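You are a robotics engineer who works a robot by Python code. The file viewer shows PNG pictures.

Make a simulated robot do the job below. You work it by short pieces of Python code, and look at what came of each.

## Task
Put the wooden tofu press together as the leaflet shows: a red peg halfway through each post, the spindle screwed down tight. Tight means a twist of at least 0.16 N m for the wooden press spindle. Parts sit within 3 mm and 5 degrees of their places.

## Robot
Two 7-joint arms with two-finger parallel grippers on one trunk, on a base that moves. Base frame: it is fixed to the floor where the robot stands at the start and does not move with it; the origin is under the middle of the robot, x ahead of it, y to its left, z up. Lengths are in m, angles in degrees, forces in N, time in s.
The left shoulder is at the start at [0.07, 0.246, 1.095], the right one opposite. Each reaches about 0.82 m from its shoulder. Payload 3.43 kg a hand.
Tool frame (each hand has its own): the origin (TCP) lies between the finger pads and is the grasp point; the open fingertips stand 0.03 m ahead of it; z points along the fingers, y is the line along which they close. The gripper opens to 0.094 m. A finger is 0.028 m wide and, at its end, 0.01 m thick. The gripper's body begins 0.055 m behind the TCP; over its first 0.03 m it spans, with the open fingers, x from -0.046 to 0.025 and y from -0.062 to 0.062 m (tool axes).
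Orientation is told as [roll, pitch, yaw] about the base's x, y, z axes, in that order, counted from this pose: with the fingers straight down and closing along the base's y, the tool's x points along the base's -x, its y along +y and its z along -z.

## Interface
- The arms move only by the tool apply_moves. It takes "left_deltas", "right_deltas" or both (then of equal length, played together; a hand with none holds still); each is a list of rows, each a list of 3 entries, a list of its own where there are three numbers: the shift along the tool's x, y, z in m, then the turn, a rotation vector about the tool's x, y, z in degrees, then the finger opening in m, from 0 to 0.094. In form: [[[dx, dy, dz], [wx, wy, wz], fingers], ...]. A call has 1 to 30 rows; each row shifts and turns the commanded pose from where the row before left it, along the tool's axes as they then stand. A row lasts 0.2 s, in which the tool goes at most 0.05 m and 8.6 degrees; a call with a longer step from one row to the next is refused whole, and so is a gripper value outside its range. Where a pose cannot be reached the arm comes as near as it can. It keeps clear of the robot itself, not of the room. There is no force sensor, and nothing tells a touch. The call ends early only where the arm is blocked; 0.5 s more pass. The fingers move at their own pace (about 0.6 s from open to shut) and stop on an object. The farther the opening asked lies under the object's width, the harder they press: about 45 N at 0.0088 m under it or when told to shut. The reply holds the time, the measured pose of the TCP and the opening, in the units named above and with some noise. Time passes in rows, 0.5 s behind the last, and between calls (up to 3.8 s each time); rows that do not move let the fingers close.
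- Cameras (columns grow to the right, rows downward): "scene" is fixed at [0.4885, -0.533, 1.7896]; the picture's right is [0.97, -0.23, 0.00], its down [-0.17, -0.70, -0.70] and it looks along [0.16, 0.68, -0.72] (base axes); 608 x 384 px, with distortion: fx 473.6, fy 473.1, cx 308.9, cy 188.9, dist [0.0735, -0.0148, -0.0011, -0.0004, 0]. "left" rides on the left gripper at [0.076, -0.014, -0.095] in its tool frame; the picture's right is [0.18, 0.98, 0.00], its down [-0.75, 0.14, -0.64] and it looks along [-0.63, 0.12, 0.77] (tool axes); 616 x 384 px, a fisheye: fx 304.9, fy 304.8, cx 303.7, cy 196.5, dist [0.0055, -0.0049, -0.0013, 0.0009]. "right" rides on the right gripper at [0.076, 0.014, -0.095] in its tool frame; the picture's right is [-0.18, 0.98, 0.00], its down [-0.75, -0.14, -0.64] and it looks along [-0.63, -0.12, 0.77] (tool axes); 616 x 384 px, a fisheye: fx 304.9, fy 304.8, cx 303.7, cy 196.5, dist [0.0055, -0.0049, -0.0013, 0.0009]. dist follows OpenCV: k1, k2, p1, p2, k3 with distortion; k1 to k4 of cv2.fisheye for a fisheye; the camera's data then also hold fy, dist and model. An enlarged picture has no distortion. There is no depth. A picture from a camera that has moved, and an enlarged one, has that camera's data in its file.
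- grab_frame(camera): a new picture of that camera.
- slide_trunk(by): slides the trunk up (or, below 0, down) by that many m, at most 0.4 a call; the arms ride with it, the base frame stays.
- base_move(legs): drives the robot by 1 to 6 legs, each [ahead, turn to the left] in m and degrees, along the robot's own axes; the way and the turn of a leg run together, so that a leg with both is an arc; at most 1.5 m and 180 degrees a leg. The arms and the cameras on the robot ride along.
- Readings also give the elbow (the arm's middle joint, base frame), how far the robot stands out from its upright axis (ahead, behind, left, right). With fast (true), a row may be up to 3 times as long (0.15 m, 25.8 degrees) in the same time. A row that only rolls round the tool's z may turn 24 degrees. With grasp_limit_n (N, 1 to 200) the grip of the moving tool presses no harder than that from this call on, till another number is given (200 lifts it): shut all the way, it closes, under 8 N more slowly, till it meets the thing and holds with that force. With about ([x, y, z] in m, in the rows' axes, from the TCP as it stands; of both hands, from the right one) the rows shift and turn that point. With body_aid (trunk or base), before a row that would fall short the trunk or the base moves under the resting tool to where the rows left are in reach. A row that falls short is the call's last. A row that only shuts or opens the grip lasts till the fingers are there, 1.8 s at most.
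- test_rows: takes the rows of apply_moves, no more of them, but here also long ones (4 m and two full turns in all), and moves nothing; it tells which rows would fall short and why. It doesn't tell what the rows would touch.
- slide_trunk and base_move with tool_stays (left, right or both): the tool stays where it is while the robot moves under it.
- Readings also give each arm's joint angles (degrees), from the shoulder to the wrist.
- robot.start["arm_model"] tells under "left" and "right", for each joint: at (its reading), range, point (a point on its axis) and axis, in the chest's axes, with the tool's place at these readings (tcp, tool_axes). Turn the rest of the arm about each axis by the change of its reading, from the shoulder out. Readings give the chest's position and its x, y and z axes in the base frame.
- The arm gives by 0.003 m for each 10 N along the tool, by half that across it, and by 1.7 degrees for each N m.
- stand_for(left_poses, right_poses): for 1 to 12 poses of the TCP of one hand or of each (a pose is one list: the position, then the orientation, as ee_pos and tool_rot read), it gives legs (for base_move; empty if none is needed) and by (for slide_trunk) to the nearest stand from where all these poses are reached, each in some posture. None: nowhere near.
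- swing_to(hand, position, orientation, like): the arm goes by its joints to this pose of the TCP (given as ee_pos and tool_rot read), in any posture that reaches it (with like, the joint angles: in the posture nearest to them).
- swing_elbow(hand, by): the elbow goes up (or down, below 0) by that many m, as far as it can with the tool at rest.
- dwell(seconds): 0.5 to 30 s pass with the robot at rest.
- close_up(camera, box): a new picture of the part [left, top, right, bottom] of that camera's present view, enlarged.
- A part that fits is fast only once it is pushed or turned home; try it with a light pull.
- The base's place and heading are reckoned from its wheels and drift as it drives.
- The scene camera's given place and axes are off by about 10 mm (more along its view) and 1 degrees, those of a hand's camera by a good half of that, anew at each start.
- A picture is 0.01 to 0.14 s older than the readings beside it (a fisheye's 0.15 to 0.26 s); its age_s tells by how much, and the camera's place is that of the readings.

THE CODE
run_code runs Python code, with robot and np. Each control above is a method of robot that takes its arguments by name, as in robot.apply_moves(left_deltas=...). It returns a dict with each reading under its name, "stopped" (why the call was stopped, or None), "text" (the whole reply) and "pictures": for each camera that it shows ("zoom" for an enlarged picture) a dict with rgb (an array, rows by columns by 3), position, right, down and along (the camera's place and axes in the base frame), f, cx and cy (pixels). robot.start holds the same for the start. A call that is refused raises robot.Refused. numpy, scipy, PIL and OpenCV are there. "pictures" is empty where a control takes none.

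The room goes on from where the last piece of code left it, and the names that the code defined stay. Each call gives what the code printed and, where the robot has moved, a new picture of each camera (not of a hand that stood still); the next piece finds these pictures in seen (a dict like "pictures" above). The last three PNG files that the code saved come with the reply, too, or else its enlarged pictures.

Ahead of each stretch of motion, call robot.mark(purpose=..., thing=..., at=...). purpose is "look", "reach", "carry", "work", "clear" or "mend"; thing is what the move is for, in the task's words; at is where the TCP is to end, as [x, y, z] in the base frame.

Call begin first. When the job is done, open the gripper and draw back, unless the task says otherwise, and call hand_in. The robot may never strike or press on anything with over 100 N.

Request:
begin()

```text
The code runs in /workdir/runs/start0.
clock: 0.0
left_ee_pos: [0.2196, 0.6955, 1.1573]
left_tool_rot: [0.0, 0.0, 0.0]
left_opening: 0.094
left_joint angles: [169.6, 20.0, -72.8, 73.7, 35.7, -101.5, -42.8]
left_elbow: [0.1243, 0.3718, 1.3512]
right_ee_pos: [0.5271, -0.3631, 1.1359]
right_tool_rot: [0.0, 0.1, 0.0]
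right_opening: 0.0938
right_joint angles: [153.2, -7.6, -29.3, 77.1, 49.5, -99.2, 4.0]
right_elbow: [0.2225, -0.2191, 1.3404]
trunk travel left (down, up): [-0.675, 0.165]
robot x, y, heading: [-0.0016, -0.0008, -0.2]
stands out: [0.574, 0.272, 0.757, 0.425]
chest position: [0.0002, -0.0, 1.095]
chest axes: [[1.0, 0.0, -0.0001], [0.0, 1.0, -0.0001], [0.0001, 0.0001, 1.0]]
at 0 s; pictures: scene, right, left
```

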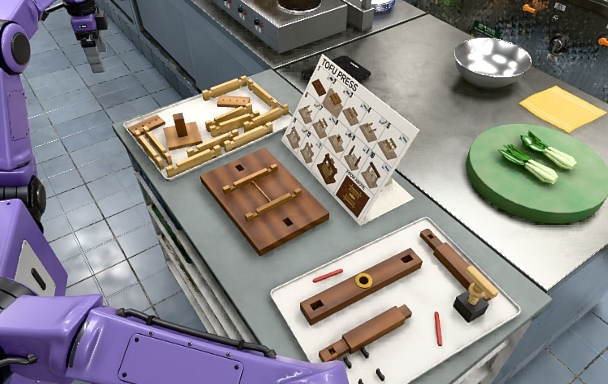

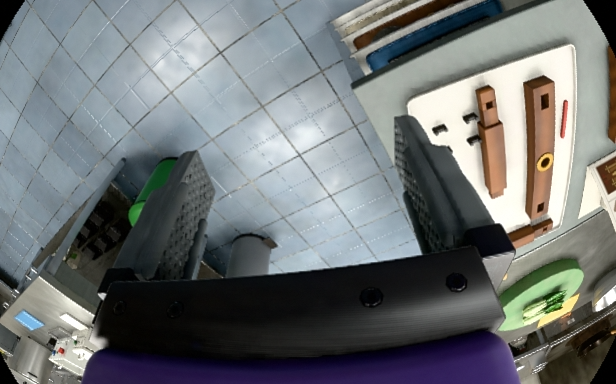

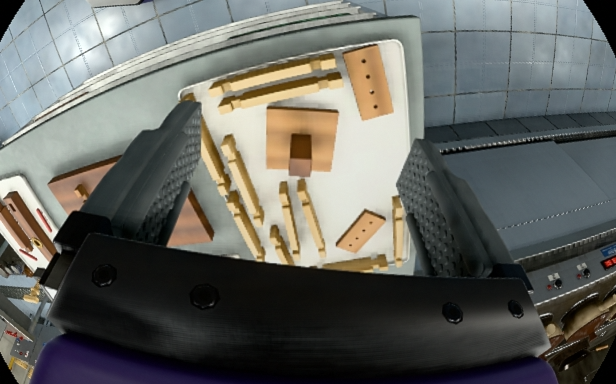

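```python
import numpy as np, cv2
from PIL import Image
print(robot.start.keys())
print(robot.start['arm_model'])
def save(p,name):
    Image.fromarray(p['rgb'] if isinstance(p,dict) else p).save(name)
r=robot.close_up(camera='scene',box=[275,45,425,225])
print(r['text'])
p=r['pictures']['zoom']; print({k:(v if k!='rgb' else v.shape) for k,v in p.items()})
save(p,'leaf.png')
```

```text
dict_keys(['stopped', 'text', 'clock', 'left_ee_pos', 'left_tool_rot', 'left_opening', 'left_joint angles', 'left_elbow', 'right_ee_pos', 'right_tool_rot', 'right_opening', 'right_joint angles', 'right_elbow', 'trunk travel left (down, up)', 'robot x, y, heading', 'stands out', 'chest position', 'chest axes', 'pictures', 'arm_model'])
{'left': {'at': [169.6, 20.04, -72.85, 73.66, 35.7, -101.53, -42.81], 'range': [[-66.0, 170.0], [-23.0, 147.0], [-147.0, 147.0], [2.0, 144.0], [-164.0, 164.0], [-164.0, 164.0], [-172.0, 172.0]], 'point': [[0.0699, 0.1769, 0.0001], [0.0699, 0.2461, 0.0001], [0.0846, 0.2759, 0.0804], [0.1258, 0.372, 0.2565], [0.1575, 0.4767, 0.2753], [0.2188, 0.6946, 0.2525], [0.2188, 0.6946, 0.1975]], 'axis': [[0.0, -1.0, -0.0001], [-0.9836, 0.0, 0.1804], [-0.1695, -0.3426, -0.9241], [-0.9581, 0.277, 0.073], [-0.2693, -0.9578, 0.1001], [0.5884, -0.6354, 0.5001], [-0.0001, -0.0002, 1.0]], 'slides': [False, False, False, False, False, False, False], 'tcp': [0.2188, 0.6946, 0.0625], 'tool_axes': [[-1.0, 0.0001, -0.0001], [0.0001, 1.0, 0.0002], [0.0001, 0.0002, -1.0]]}, 'right': {'at': [153.19, -7.61, -29.26, 77.08, 49.52, -99.21, 3.96], 'range': [[-66.0, 170.0], [-23.0, 147.0], [-147.0, 147.0], [2.0, 144.0], [-164.0, 164.0], [-164.0, 164.0], [-172.0, 172.0]], 'point': [[0.0699, -0.1772, 0.0001], [0.0699, -0.2464, 0.0], [0.1087, -0.2349, 0.0769], [0.2233, -0.2225, 0.2462], [0.3258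, -0.2628, 0.2602], [0.5276, -0.3635, 0.2307], [0.5277, -0.3635, 0.1757]], 'axis': [[0.0, -1.0, -0.0001], [0.8925, 0.0001, -0.451], [0.447, 0.1323, 0.8847], [0.3841, 0.8648, -0.3234], [0.8874, -0.4425, -0.1295], [0.0599, -0.8638, -0.5003], [0.0009, 0.0002, -1.0]], 'slides': [False, False, False, False, False, False, False], 'tcp': [0.5278, -0.3634, 0.0407], 'tool_axes': [[-1.0, 0.0004, -0.0009], [0.0004, 1.0, 0.0002], [0.0009, 0.0002, -1.0]]}}
2.15 times; it has an f, cx and cy of its own
{'position': array([ 0.4885, -0.533 ,  1.7896]), 'right': array([ 0.9726, -0.2326,  0.    ]), 'down': array([-0.167 , -0.6986, -0.6958]), 'along': array([ 0.1618,  0.6767, -0.7183]), 'f': 1016.2, 'cx': 216.2, 'cy': 306.5, 'age_s': 0.027, 'rgb': (384, 608, 3)}
at 0 s; pictures: leaf.png
```

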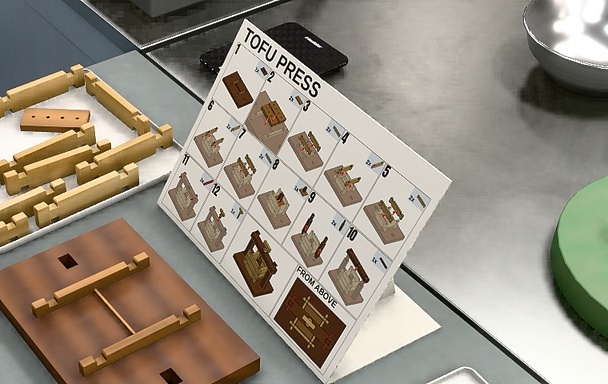

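```python
def zoom(cam,box,name=None):
    r=robot.close_up(camera=cam,box=list(box))
    p=r['pictures']['zoom']
    if name: save(p,name)
    return p
def mosaic(cam,x0,y0,nx,ny,w=101,h=64):
    ps=[]
    for j in range(ny):
        for i in range(nx):
            ps.append(zoom(cam,[x0+i*w,y0+j*h,x0+(i+1)*w,y0+(j+1)*h]))
    return ps
def fuse(ps,f,size,c):
    out=np.zeros((size[1],size[0],3),np.uint8)
    for p in ps:
        s=f/p['f']
        M=np.array([[s,0,c[0]-s*p['cx']],[0,s,c[1]-s*p['cy']]])
        w=cv2.warpAffine(p['rgb'],M,size,flags=cv2.INTER_CUBIC)
        m=cv2.warpAffine(np.ones(p['rgb'].shape[:2],np.uint8),M,size,flags=cv2.INTER_NEAREST)>0
        out[m]=w[m]
    return out
leafps=[]
for y in (45,100,155,180):
    for x in (272,335):
        leafps.append(zoom('scene',[x,y,x+101,y+64]))
print([(p['f'],p['cx'],p['cy'],p['along']) for p in leafps])
```

```text
[(2860.9, 222.3, 864.4, array([ 0.1618,  0.6767, -0.7183])), (2859.8, -155.3, 863.2, array([ 0.1618,  0.6767, -0.7183])), (2848.9, 222.4, 533.3, array([ 0.1618,  0.6767, -0.7183])), (2845.3, -154.3, 532.6, array([ 0.1618,  0.6767, -0.7183])), (2841.7, 222.6, 203.3, array([ 0.1618,  0.6767, -0.7183])), (2841.7, -153.6, 203.3, array([ 0.1618,  0.6767, -0.7183])), (2841.7, 222.6, 53.3, array([ 0.1618,  0.6767, -0.7183])), (2841.7, -153.6, 53.3, array([ 0.1618,  0.6767, -0.7183]))]
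at 0 s; pictures: 008_zoom.png, 009_zoom.png, 010_zoom.png
```

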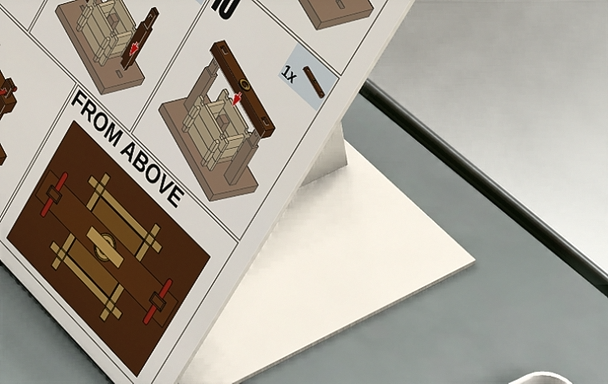

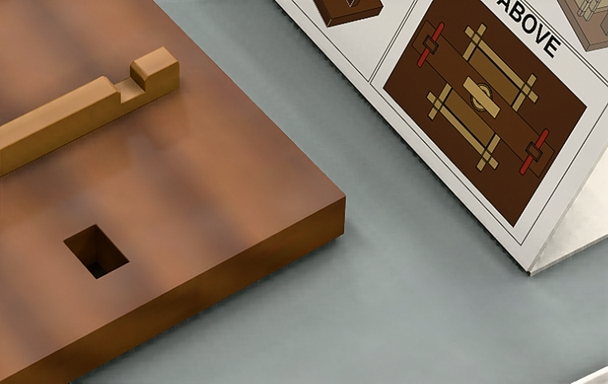

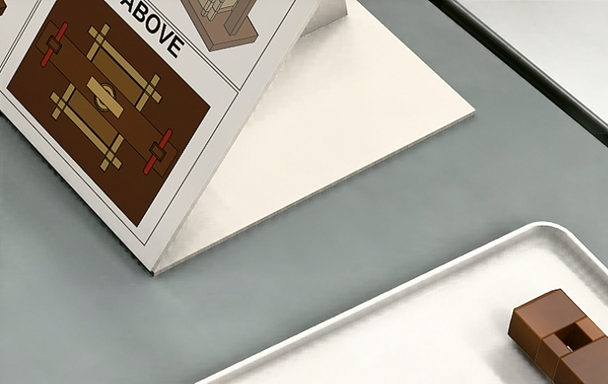

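```python
F=2842
big=fuse(leafps,F,(1000,1200),(222,863))
save(big,'big.png')
```

```text
at 0 s; pictures: big.png
```

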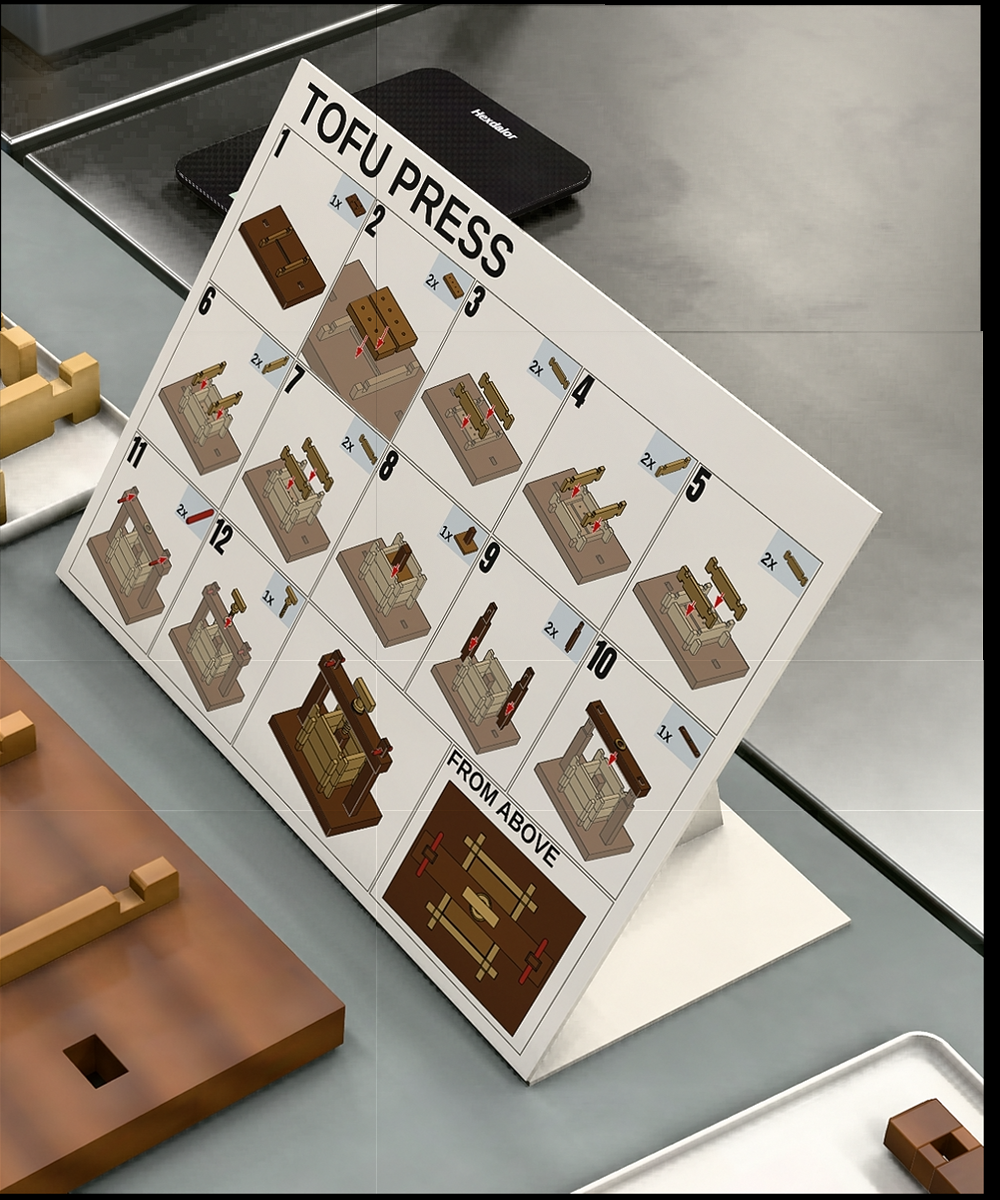

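```python
src=np.float32([[302,59],[882,512],[528,1081],[56,577]])
W,H=2800,2000
M=cv2.getPerspectiveTransform(src,np.float32([[0,0],[W,0],[W,H],[0,H]]))
rect=cv2.warpPerspective(big,M,(W,H),flags=cv2.INTER_CUBIC)
save(rect[200:1400,0:1700],'r1.png');save(rect[200:1400,1100:2800],'r2.png');save(rect[1300:2000,:],'r3.png')
```

```text
at 0 s; pictures: r1.png, r2.png
```

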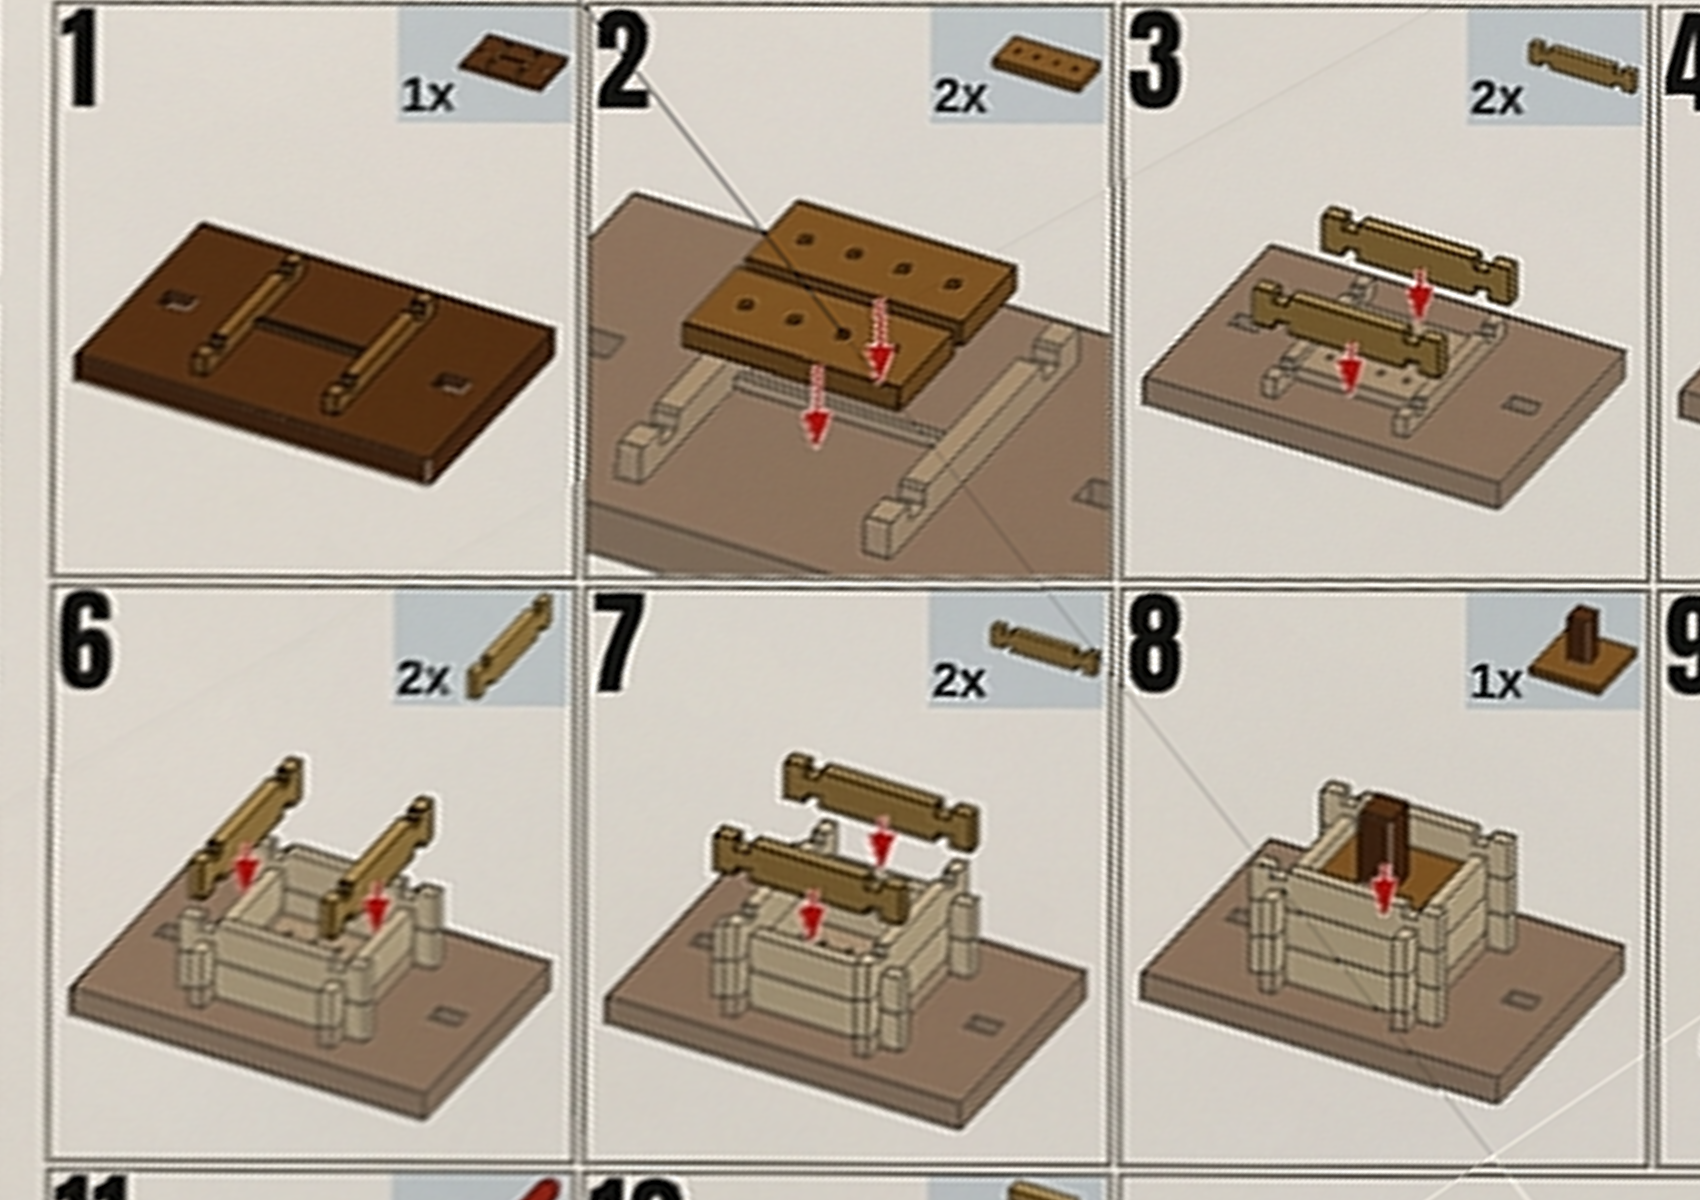

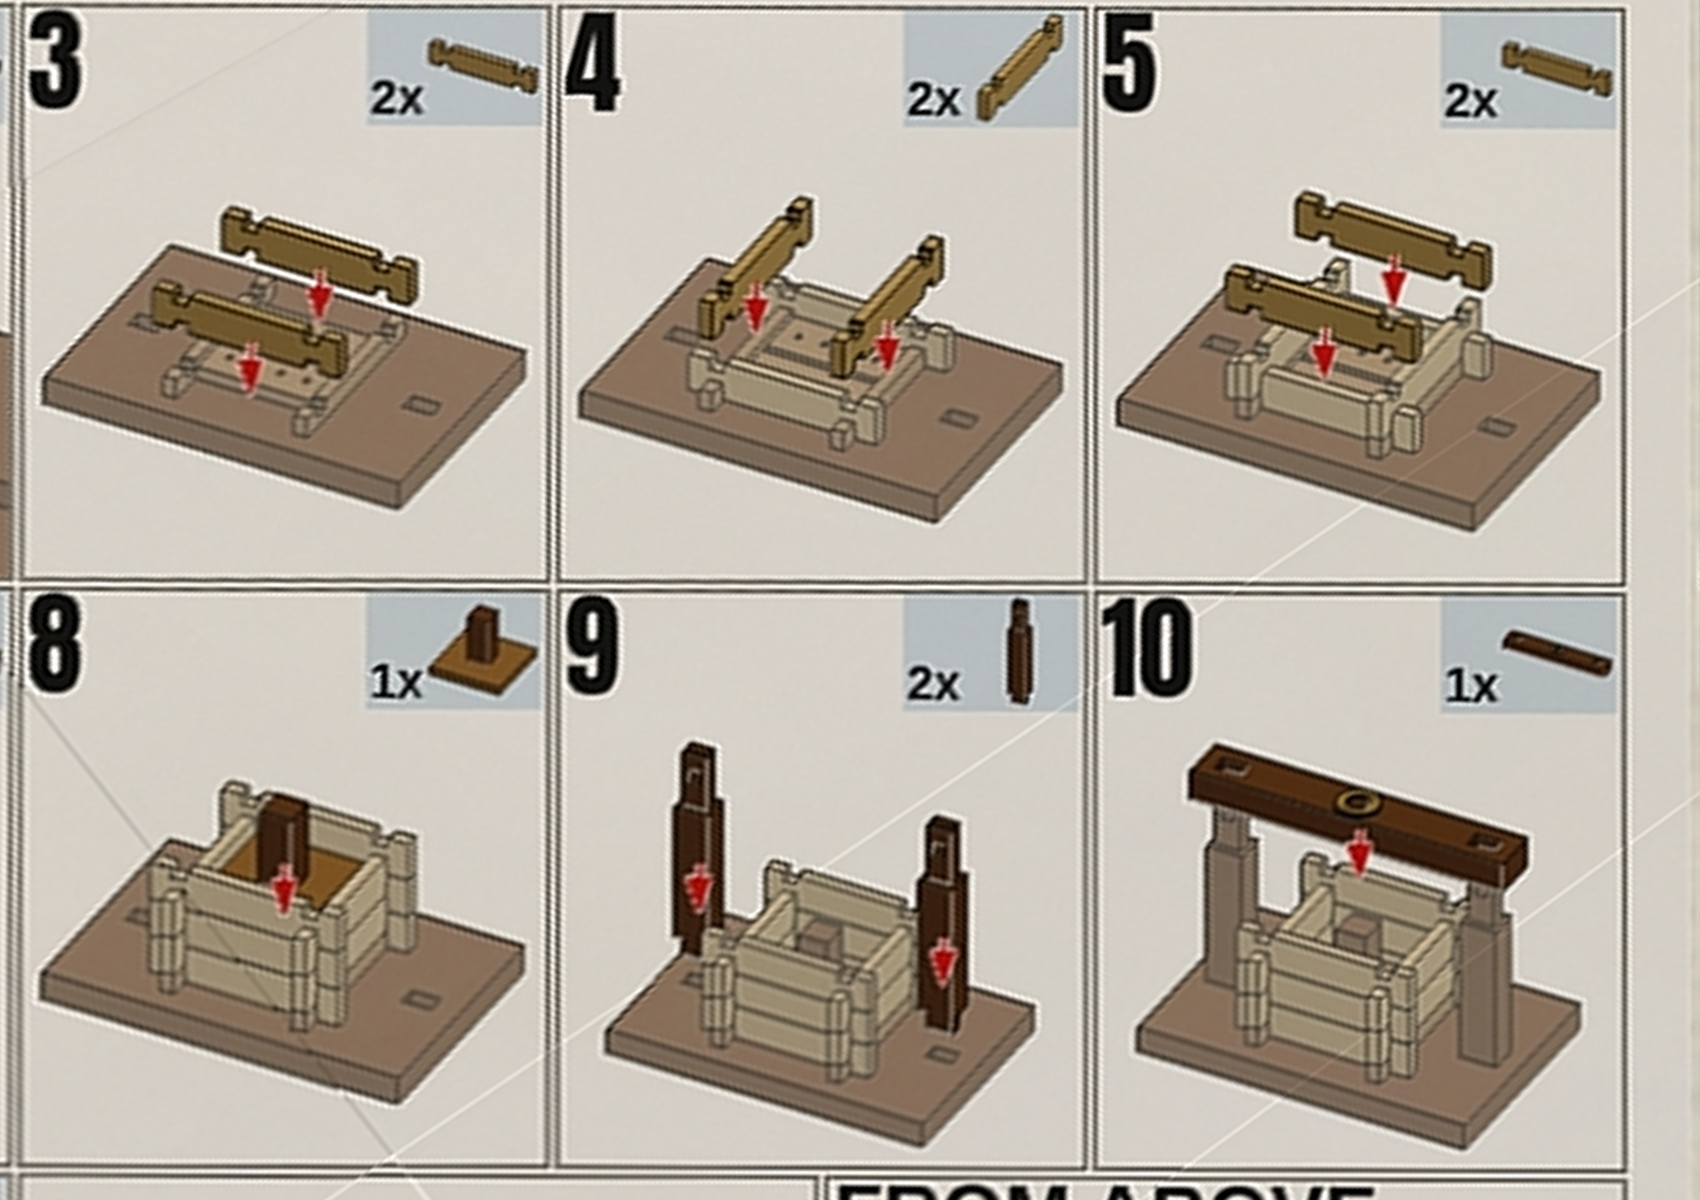

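```python
save(rect[1300:2000,:1400],'r3.png');save(rect[1300:2000,1100:2800],'r4.png')
```

```text
at 0 s; pictures: r3.png, r4.png
```

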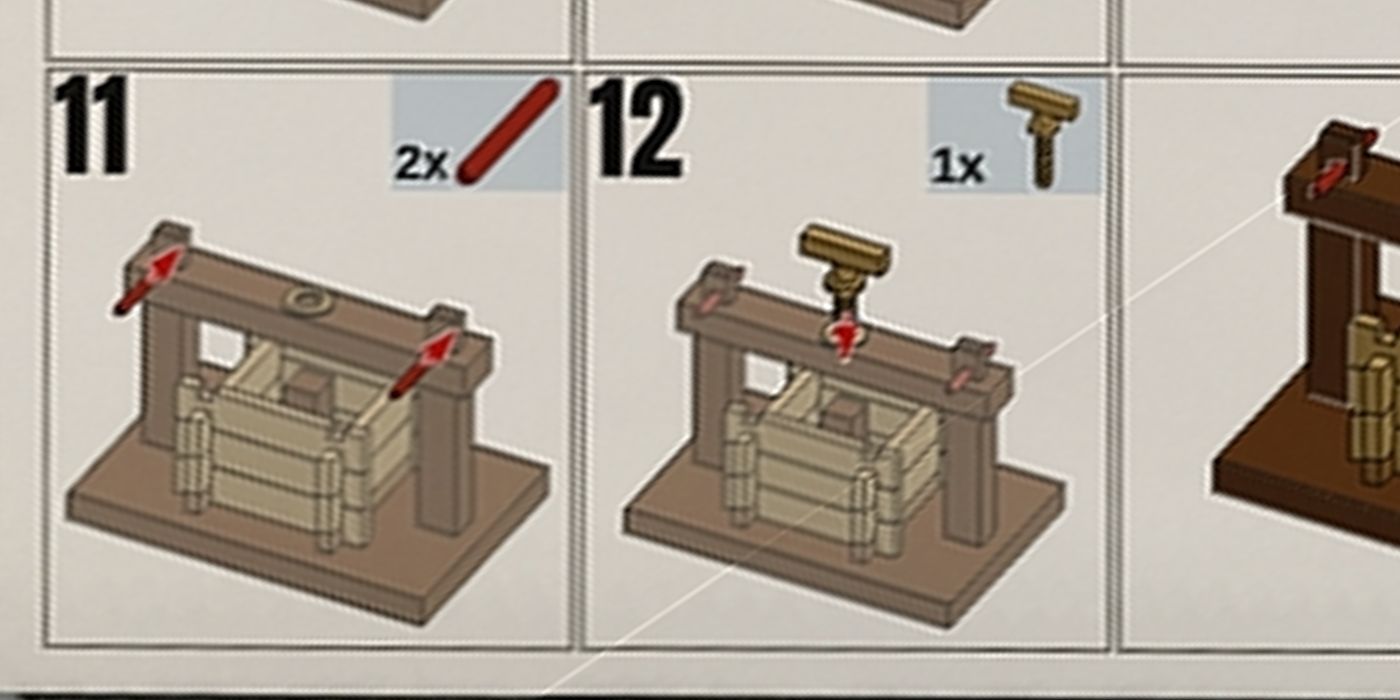

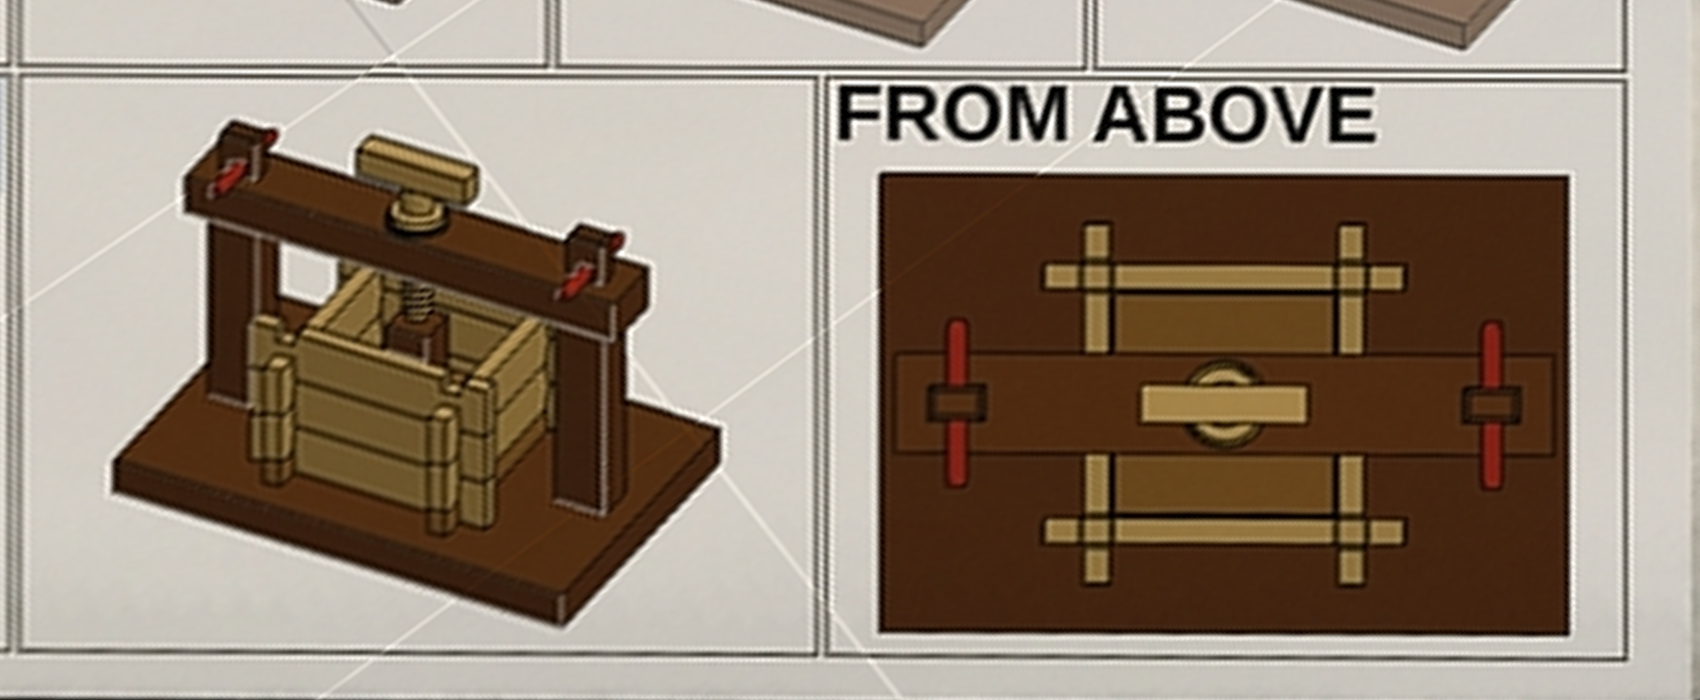

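```python
def scene_big(x0,y0,x1,y1,name=None,F=2842,cam='scene'):
    xs=list(range(x0,x1-101,90))+[x1-101]; ys=list(range(y0,y1-64,56))+[y1-64]
    ps=[zoom(cam,[x,y,x+101,y+64]) for y in ys for x in xs]
    l=min(-p['cx']/p['f'] for p in ps); r=max((p['rgb'].shape[1]-p['cx'])/p['f'] for p in ps)
    t=min(-p['cy']/p['f'] for p in ps); b=max((p['rgb'].shape[0]-p['cy'])/p['f'] for p in ps)
    size=(int((r-l)*F),int((b-t)*F)); c=(-l*F,-t*F)
    out=np.zeros((size[1],size[0],3),np.uint8)
    for p in ps:
        s=F/p['f']
        M=np.array([[s,0,c[0]-s*p['cx']],[0,s,c[1]-s*p['cy']]])
        w=cv2.warpAffine(p['rgb'],M,size,flags=cv2.INTER_CUBIC,borderMode=cv2.BORDER_REPLICATE)
        m=cv2.warpAffine(np.ones(p['rgb'].shape[:2],np.uint8),M,size,flags=cv2.INTER_NEAREST)>0
        out[m]=w[m]
    q=dict(ps[0]); q.update(rgb=out,f=F,cx=c[0],cy=c[1])
    if name: save(out,name)
    return q
S1=scene_big(110,65,300,190)
S2=scene_big(190,135,340,265)
S3=scene_big(262,205,530,384)
save(S1,'s1.png');save(S2,'s2.png');save(S3,'s3.png')
for S in (S1,S2,S3): print(S['cx'],S['cy'],S['rgb'].shape)
```

```text
1184.623889922426 739.8294877630335 (747, 1133, 3)
712.475208501953 323.23412042087483 (779, 900, 3)
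281.9725863705057 -96.2444171779141 (1065, 1597, 3)
at 0 s; pictures: s1.png, s2.png, s3.png
```

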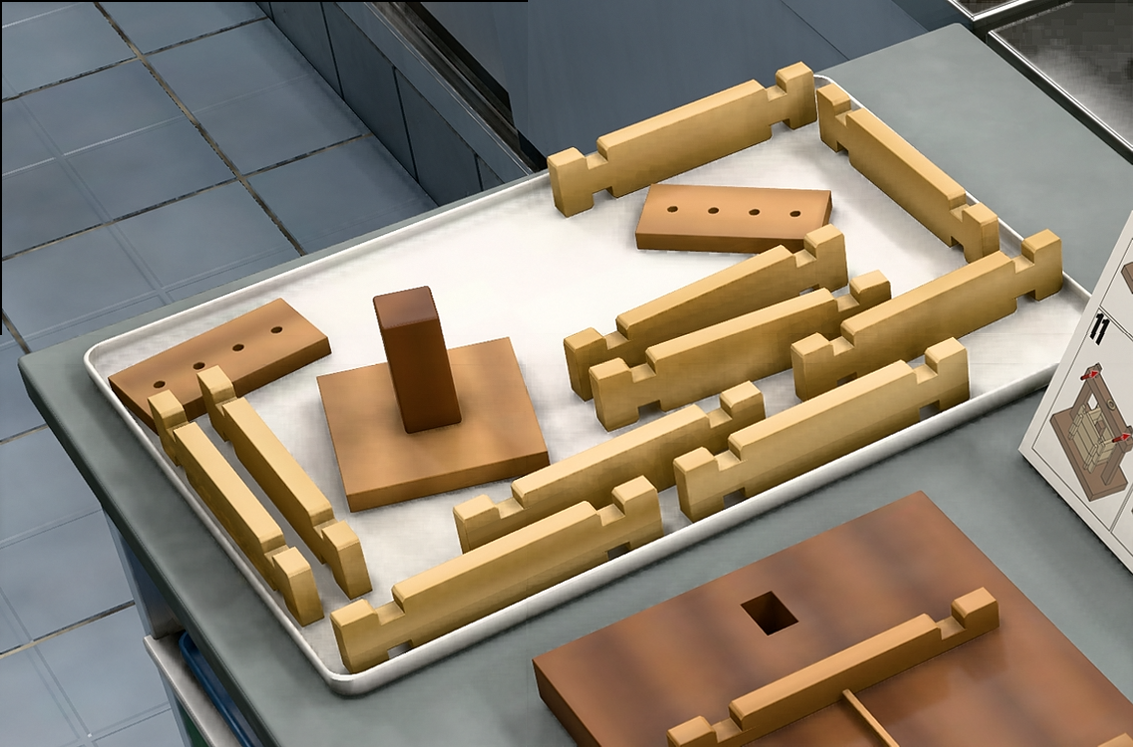

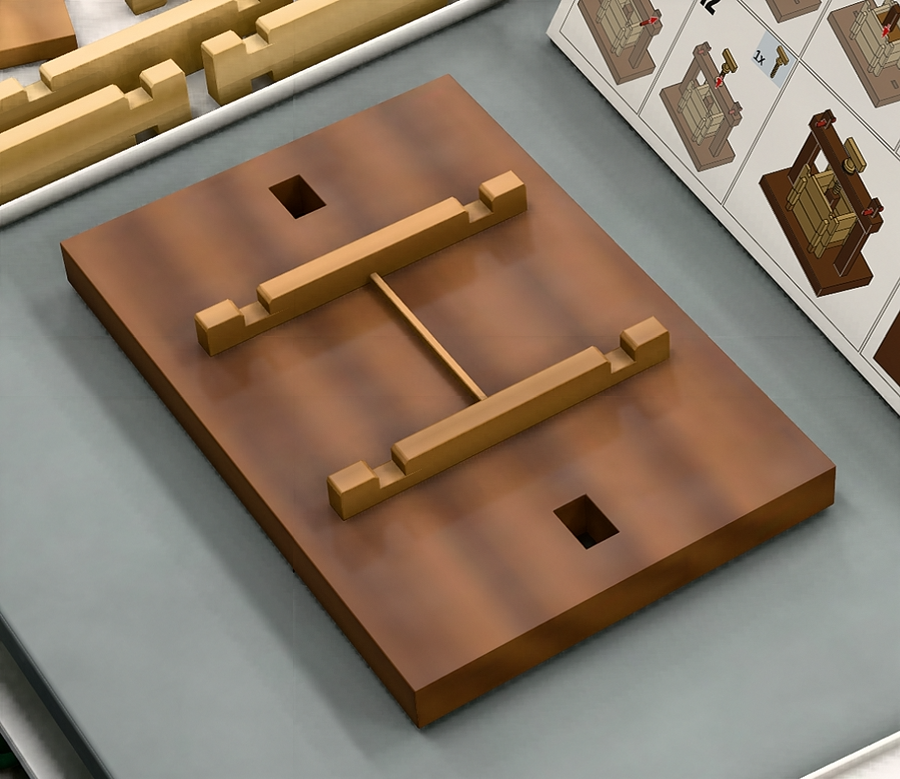

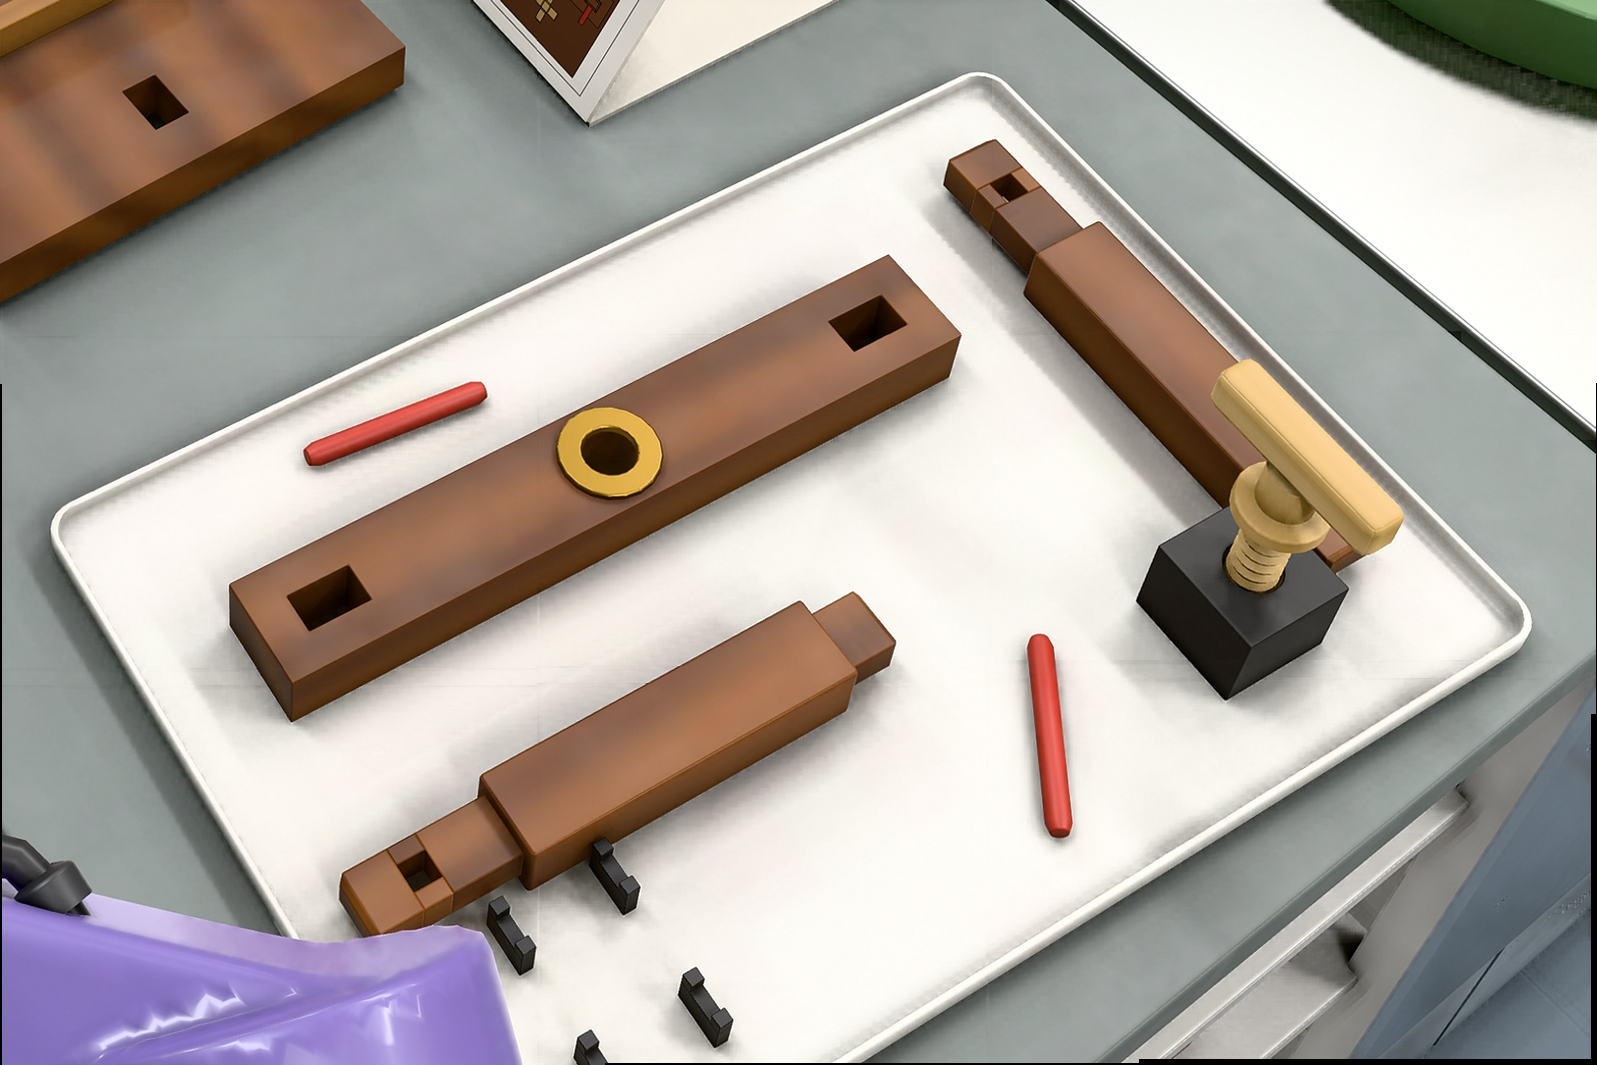

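```python
for c in ('left','right','scene'):
    p=robot.start['pictures'][c]; print(c,{k:(v if k!='rgb' else v.shape) for k,v in p.items()})
L0=zoom('left',[170,20,430,280],'l0.png')
R0=zoom('right',[400,20,616,280],'r0.png')
L0b=zoom('left',[0,130,230,290],'l0b.png')
for p in (L0,R0,L0b): print({k:(v if k!='rgb' else v.shape) for k,v in p.items()})
```

```text
left {'position': array([0.1427, 0.6822, 1.2534]), 'right': array([-0.1832,  0.983 , -0.001 ]), 'down': array([0.7532, 0.141 , 0.6425]), 'along': array([ 0.6318,  0.117 , -0.7663]), 'f': 304.9, 'cx': 303.7, 'cy': 196.5, 'fy': 304.8, 'dist': array([ 0.0055, -0.0049, -0.0013,  0.0009]), 'model': 'fisheye', 'age_s': 0.228, 'rgb': (384, 616, 3)}
right {'position': array([ 0.4513, -0.3487,  1.2308]), 'right': array([1.846e-01, 9.828e-01, 2.000e-04]), 'down': array([ 0.7541, -0.1418,  0.6413]), 'along': array([ 0.6303, -0.1182, -0.7673]), 'f': 304.9, 'cx': 303.7, 'cy': 196.5, 'fy': 304.8, 'dist': array([ 0.0055, -0.0049, -0.0013,  0.0009]), 'model': 'fisheye', 'age_s': 0.19, 'rgb': (384, 616, 3)}
scene {'position': array([ 0.4885, -0.533 ,  1.7896]), 'right': array([ 0.9726, -0.2326,  0.    ]), 'down': array([-0.167 , -0.6986, -0.6958]), 'along': array([ 0.1618,  0.6767, -0.7183]), 'f': 473.6, 'cx': 308.9, 'cy': 188.9, 'fy': 473.1, 'dist': array([ 0.0735, -0.0148, -0.0011, -0.0004,  0.    ]), 'model': 'radial', 'age_s': 0.027, 'rgb': (384, 608, 3)}
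{'position': array([0.1427, 0.6822, 1.2534]), 'right': array([-0.1832,  0.983 , -0.001 ]), 'down': array([0.7532, 0.141 , 0.6425]), 'along': array([ 0.6318,  0.117 , -0.7663]), 'f': 594.6, 'cx': 318.0, 'cy': 428.6, 'age_s': 0.228, 'rgb': (616, 616, 3)}
{'position': array([ 0.4513, -0.3487,  1.2308]), 'right': array([1.846e-01, 9.828e-01, 2.000e-04]), 'down': array([ 0.7541, -0.1418,  0.6413]), 'along': array([ 0.6303, -0.1182, -0.7673]), 'f': 236.3, 'cx': 109.0, 'cy': 506.7, 'age_s': 0.19, 'rgb': (616, 616, 3)}
{'position': array([0.1427, 0.6822, 1.2534]), 'right': array([-0.1832,  0.983 , -0.001 ]), 'down': array([0.7532, 0.141 , 0.6425]), 'along': array([ 0.6318,  0.117 , -0.7663]), 'f': 443.1, 'cx': 725.1, 'cy': 273.2, 'age_s': 0.228, 'rgb': (616, 616, 3)}
at 0 s; pictures: l0.png, r0.png, l0b.png
```

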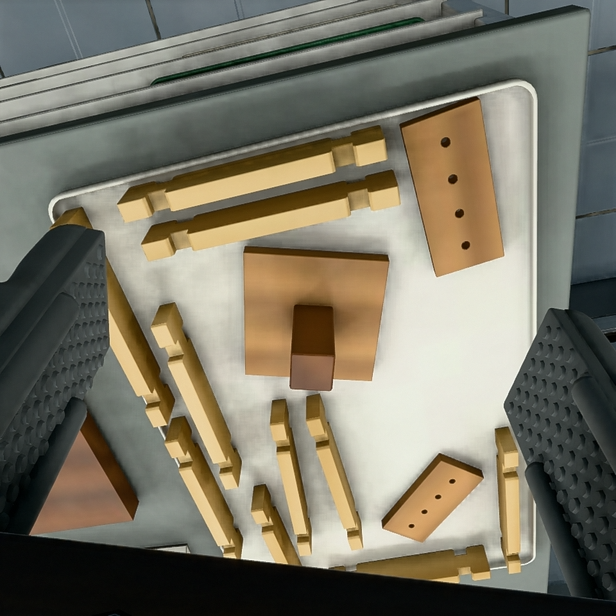

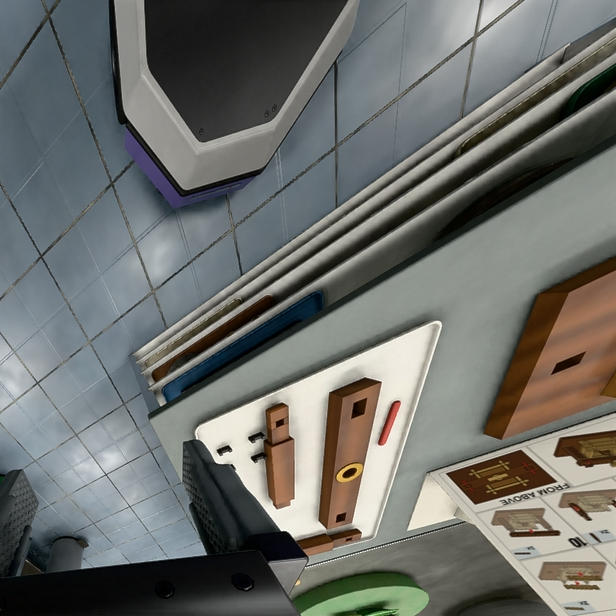

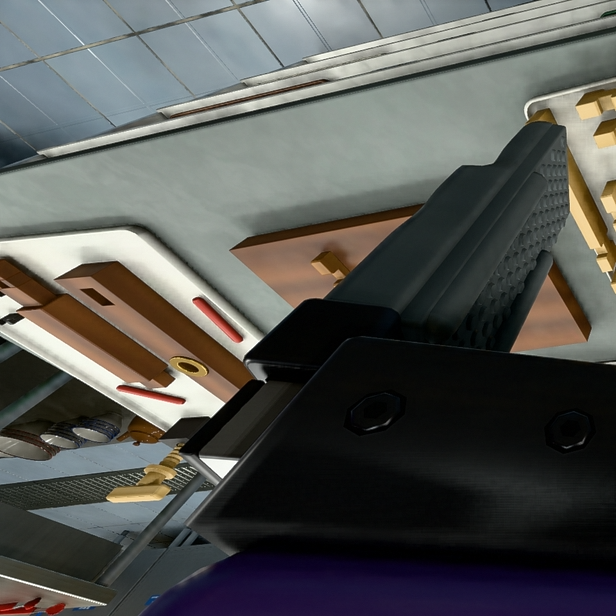

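```python
from scipy.spatial.transform import Rotation as Rot
from scipy.optimize import least_squares
np.set_printoptions(precision=4,suppress=True,linewidth=150)
def ray(p,u,v):
    d=p['right']*(u-p['cx'])/p['f']+p['down']*(v-p['cy'])/p['f']+p['along']
    return p['position'],d/np.linalg.norm(d)
def onz(p,u,v,z):
    o,d=ray(p,u,v); return o+d*(z-o[2])/d[2]
def tri(*obs):
    A=np.zeros((3,3));b=np.zeros(3);rs=[]
    for p,u,v in obs:
        o,d=ray(p,u,v);P=np.eye(3)-np.outer(d,d);A+=P;b+=P@o;rs.append((o,P))
    x=np.linalg.solve(A,b)
    return x,[round(float(np.linalg.norm(P@(x-o))),4) for o,P in rs]
for a,b in [((317,377),(388,255)),((510,338),(373,380)),((549,451),(246,374)),((347,496),(245,247)),((160,384),(445,142)),((277,330),(465,245)),((672,209),(452,481)),((796,213),(411,526)),((20,357),(588,8))]:
    print(tri((S1,*a),(L0,*b)))
print(tri((S2,449,74),(L0,137,519)))
print('right')
for a,b in [((610,452),(349,473)),((330,597),(359,408)),((867,323),(341,518)),((310,457),(397,403)),((484,391),(382,443))]:
    print(tri((S3,*a),(R0,*b)))
print(tri((S2,416,692),(R0,553,292)), tri((S2,835,466),(R0,501,439)), tri((S2,587,521),(R0,569,364)))
print(tri((S2,416,692),(L0b,229,250)),tri((S3,610,452),(L0b,189,367)),tri((S3,330,597),(L0b,99,297)))
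```

```text
(array([0.3164, 0.7673, 0.8156]), [0.0055, 0.0055])
(array([0.4242, 0.7798, 0.8198]), [0.0108, 0.0108])
(array([0.4372, 0.6703, 0.8234]), [0.0093, 0.0093])
(array([0.3295, 0.6591, 0.8181]), [0.0051, 0.0051])
(array([0.2322, 0.7864, 0.8105]), [0.0053, 0.0053])
(array([0.2969, 0.8223, 0.8122]), [0.008, 0.008])
(array([0.5248, 0.8834, 0.8228]), [0.014, 0.014])
(array([0.5943, 0.8606, 0.8253]), [0.0146, 0.0146])
(array([0.1466, 0.8583, 0.7871]), [0.0023, 0.0023])
(array([0.6217, 0.5788, 0.8402]), [0.0123, 0.0123])
right
(array([0.7467, 0.0219, 0.8749]), [0.0025, 0.0025])
(array([ 0.6284, -0.0136,  0.8748]), [0.0025, 0.0025])
(array([0.8643, 0.057 , 0.8725]), [0.0027, 0.0027])
(array([0.6387, 0.0556, 0.8583]), [0.0017, 0.0017])
(array([0.7134, 0.0769, 0.8489]), [0.0036, 0.0036])
(array([0.5337, 0.1769, 0.8489]), [0.0002, 0.0002]) (array([0.7257, 0.2391, 0.87  ]), [0.0016, 0.0016]) (array([0.6155, 0.227 , 0.8772]), [0.0007, 0.0007])
(array([0.5388, 0.1809, 0.8492]), [0.0062, 0.0062]) (array([0.7604, 0.035 , 0.8609]), [0.0094, 0.0094]) (array([ 0.6387, -0.0017,  0.8575]), [0.0066, 0.0066])
at 0 s; pictures: none, as the robot has not moved
```

```python
import time
t=time.time()
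for i in range(6):
    r=robot.grab_frame(camera='left')
    p=r['pictures']['left']
    if i==0: print(r.keys(), r['text'])
    print(p['position'],p['right'],p['along'],r.get('left_ee_pos'),r.get('clock'))
print(time.time()-t)
r=robot.test_rows(left_deltas=[[[0,0,0.05],[0,0,0],0.094]])
print(r)
print(robot.stand_for(left_poses=[[0.62,0.85,0.86,0,0,20],[0.56,0.38,0.88,0,0,20],[0.26,0.8,0.85,0,0,20]]))
print([x for x in dir(robot) if not x.startswith('_')])
```

```text
dict_keys(['stopped', 'text', 'taken', 'pictures']) taken
[0.1427 0.6822 1.2534] [-0.1832  0.983  -0.001 ] [ 0.6318  0.117  -0.7663] None None
[0.1427 0.6822 1.2534] [-0.1832  0.983  -0.001 ] [ 0.6318  0.117  -0.7663] None None
[0.1427 0.6822 1.2534] [-0.1832  0.983  -0.001 ] [ 0.6318  0.117  -0.7663] None None
[0.1427 0.6822 1.2534] [-0.1832  0.983  -0.001 ] [ 0.6318  0.117  -0.7663] None None
[0.1427 0.6822 1.2534] [-0.1832  0.983  -0.001 ] [ 0.6318  0.117  -0.7663] None None
[0.1427 0.6822 1.2534] [-0.1832  0.983  -0.001 ] [ 0.6318  0.117  -0.7663] None None
5.965399742126465
{'stopped': None, 'text': 'every row is in reach', 'every row is in reach': '', 'pictures': {}}
{'stopped': None, 'text': 'legs: [[0.0, -90.0], [-0.375, 0.0], [0.0, 60.0]]\nby: 0.0', 'legs': [[0.0, -90.0], [-0.375, 0.0], [0.0, 60.0]], 'by': 0.0, 'pictures': {}}
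['Refused', 'start']
at 0 s; pictures: scene
```

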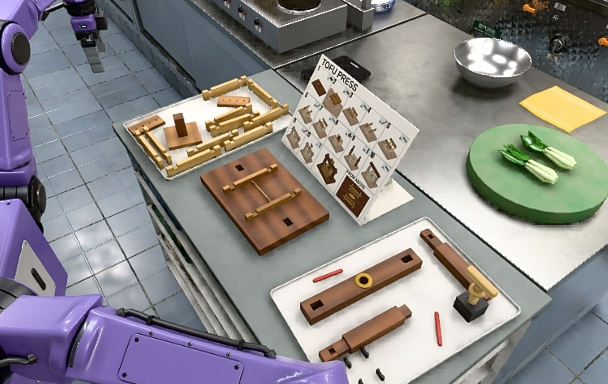

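```python
lib=r'''
import numpy as np, cv2
from PIL import Image
from scipy.spatial.transform import Rotation as Rot
from scipy.optimize import least_squares
from scipy.ndimage import map_coordinates, gaussian_filter
def T_(R=None,t=(0,0,0)):
    M=np.eye(4); M[:3,3]=t
    if R is not None: M[:3,:3]=R
    return M
def V6(v): return T_(Rot.from_rotvec(v[3:6]).as_matrix(),v[:3])
def toV6(M): return np.r_[M[:3,3],Rot.from_matrix(M[:3,:3]).as_rotvec()]
def Rx(a): return Rot.from_euler('x',a,degrees=True).as_matrix()
def Ry(a): return Rot.from_euler('y',a,degrees=True).as_matrix()
def Rz(a): return Rot.from_euler('z',a,degrees=True).as_matrix()
inv=np.linalg.inv
def ap(M,P): P=np.asarray(P,float); return P@M[:3,:3].T+M[:3,3]
def orth(R):
    u,s,v=np.linalg.svd(R); return u@v
def camT(p): return T_(orth(np.c_[p['right'],p['down'],p['along']]),p['position'])
def proj(p,C,P):
    q=ap(inv(C),P)
    if p.get('model')=='fisheye':
        r=np.hypot(q[...,0],q[...,1])+1e-12; th=np.arctan2(r,q[...,2]); k=p['dist']
        td=th*(1+k[0]*th**2+k[1]*th**4+k[2]*th**6+k[3]*th**8)
        return np.stack([p['f']*td*q[...,0]/r+p['cx'],p['fy']*td*q[...,1]/r+p['cy']],-1)
    x=q[...,0]/q[...,2]; y=q[...,1]/q[...,2]
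    if p.get('model')=='radial':
        k=p['dist']; r2=x*x+y*y; s=1+k[0]*r2+k[1]*r2*r2
        x,y=x*s+2*k[2]*x*y+k[3]*(r2+2*x*x), y*s+k[2]*(r2+2*y*y)+2*k[3]*x*y
        return np.stack([p['f']*x+p['cx'],p['fy']*y+p['cy']],-1)
    return np.stack([p['f']*x+p['cx'],p['f']*y+p['cy']],-1)
def rayC(p,C,u,v):
    d=C[:3,:3]@np.array([(u-p['cx'])/p['f'],(v-p['cy'])/p['f'],1.]); return C[:3,3],d/np.linalg.norm(d)
def onzC(p,C,u,v,z):
    o,d=rayC(p,C,u,v); return o+d*(z-o[2])/d[2]
def show6(M): return np.r_[M[:3,3]*1000,Rot.from_matrix(M[:3,:3]).as_euler('xyz',degrees=True)].round(2)
'''
open('lib.py','w').write(lib); exec(lib)
Cs0=camT(S2)
obs=[((61,242),(-1,1,0)),((449,74),(1,1,0)),((835,466),(1,-1,0)),((416,692),(-1,-1,0)),((419,728),(-1,-1,1)),((833,503),(1,-1,1)),((68,281),(-1,1,1))]
mort=[((269,184),(-1,1,1)),((300,174),(1,1,1)),((326,204),(1,-1,1)),((295,218),(-1,-1,1)),((553,509),(-1,1,-1)),((585,493),(1,1,-1)),((620,532),(1,-1,-1)),((587,548),(-1,-1,-1))]
TB0=T_(Rz(18),(0.58,0.35,0.85))
def res(x):
    C=inv(TB0)@Cs0@V6(x[:6]); w,h,mx,my,py=x[6:]
    r=[proj(S2,C,[s[0]*w,s[1]*.15,-s[2]*h])-uv for uv,s in obs]
    r+=[proj(S2,C,[s[0]*mx,s[1]*my+s[2]*py,0])-uv for uv,s in mort]
    return np.ravel(r)
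s=least_squares(res,[0]*6+[.1,.025,.008,.012,.116]); print(s.x[6:],s.fun.round(1))
Cs=inv(TB0)@Cs0@V6(s.x[:6]); print(show6(Cs)); print(show6(Cs0@inv(Cs)))
```

```text
[0.1004 0.024  0.0078 0.0124 0.1166] [-0.6 -0.5  0.  -1.3  0.3 -0.9 -0.5 -1.5  0.3  0.2 -0.2  0.4  0.5 -0.8 -0.4  2.7 -1.2 -0.6  0.5  0.4  1.1 -0.   0.1  0.9  0.2  0.3 -0.4 -0.2  0.4
  0.8]
[-399.38 -745.41  871.66 -135.53   -0.72  -35.48]
[567.03 304.66 913.77   0.11   0.81  22.03]
at 0 s; pictures: none, as the robot has not moved
```

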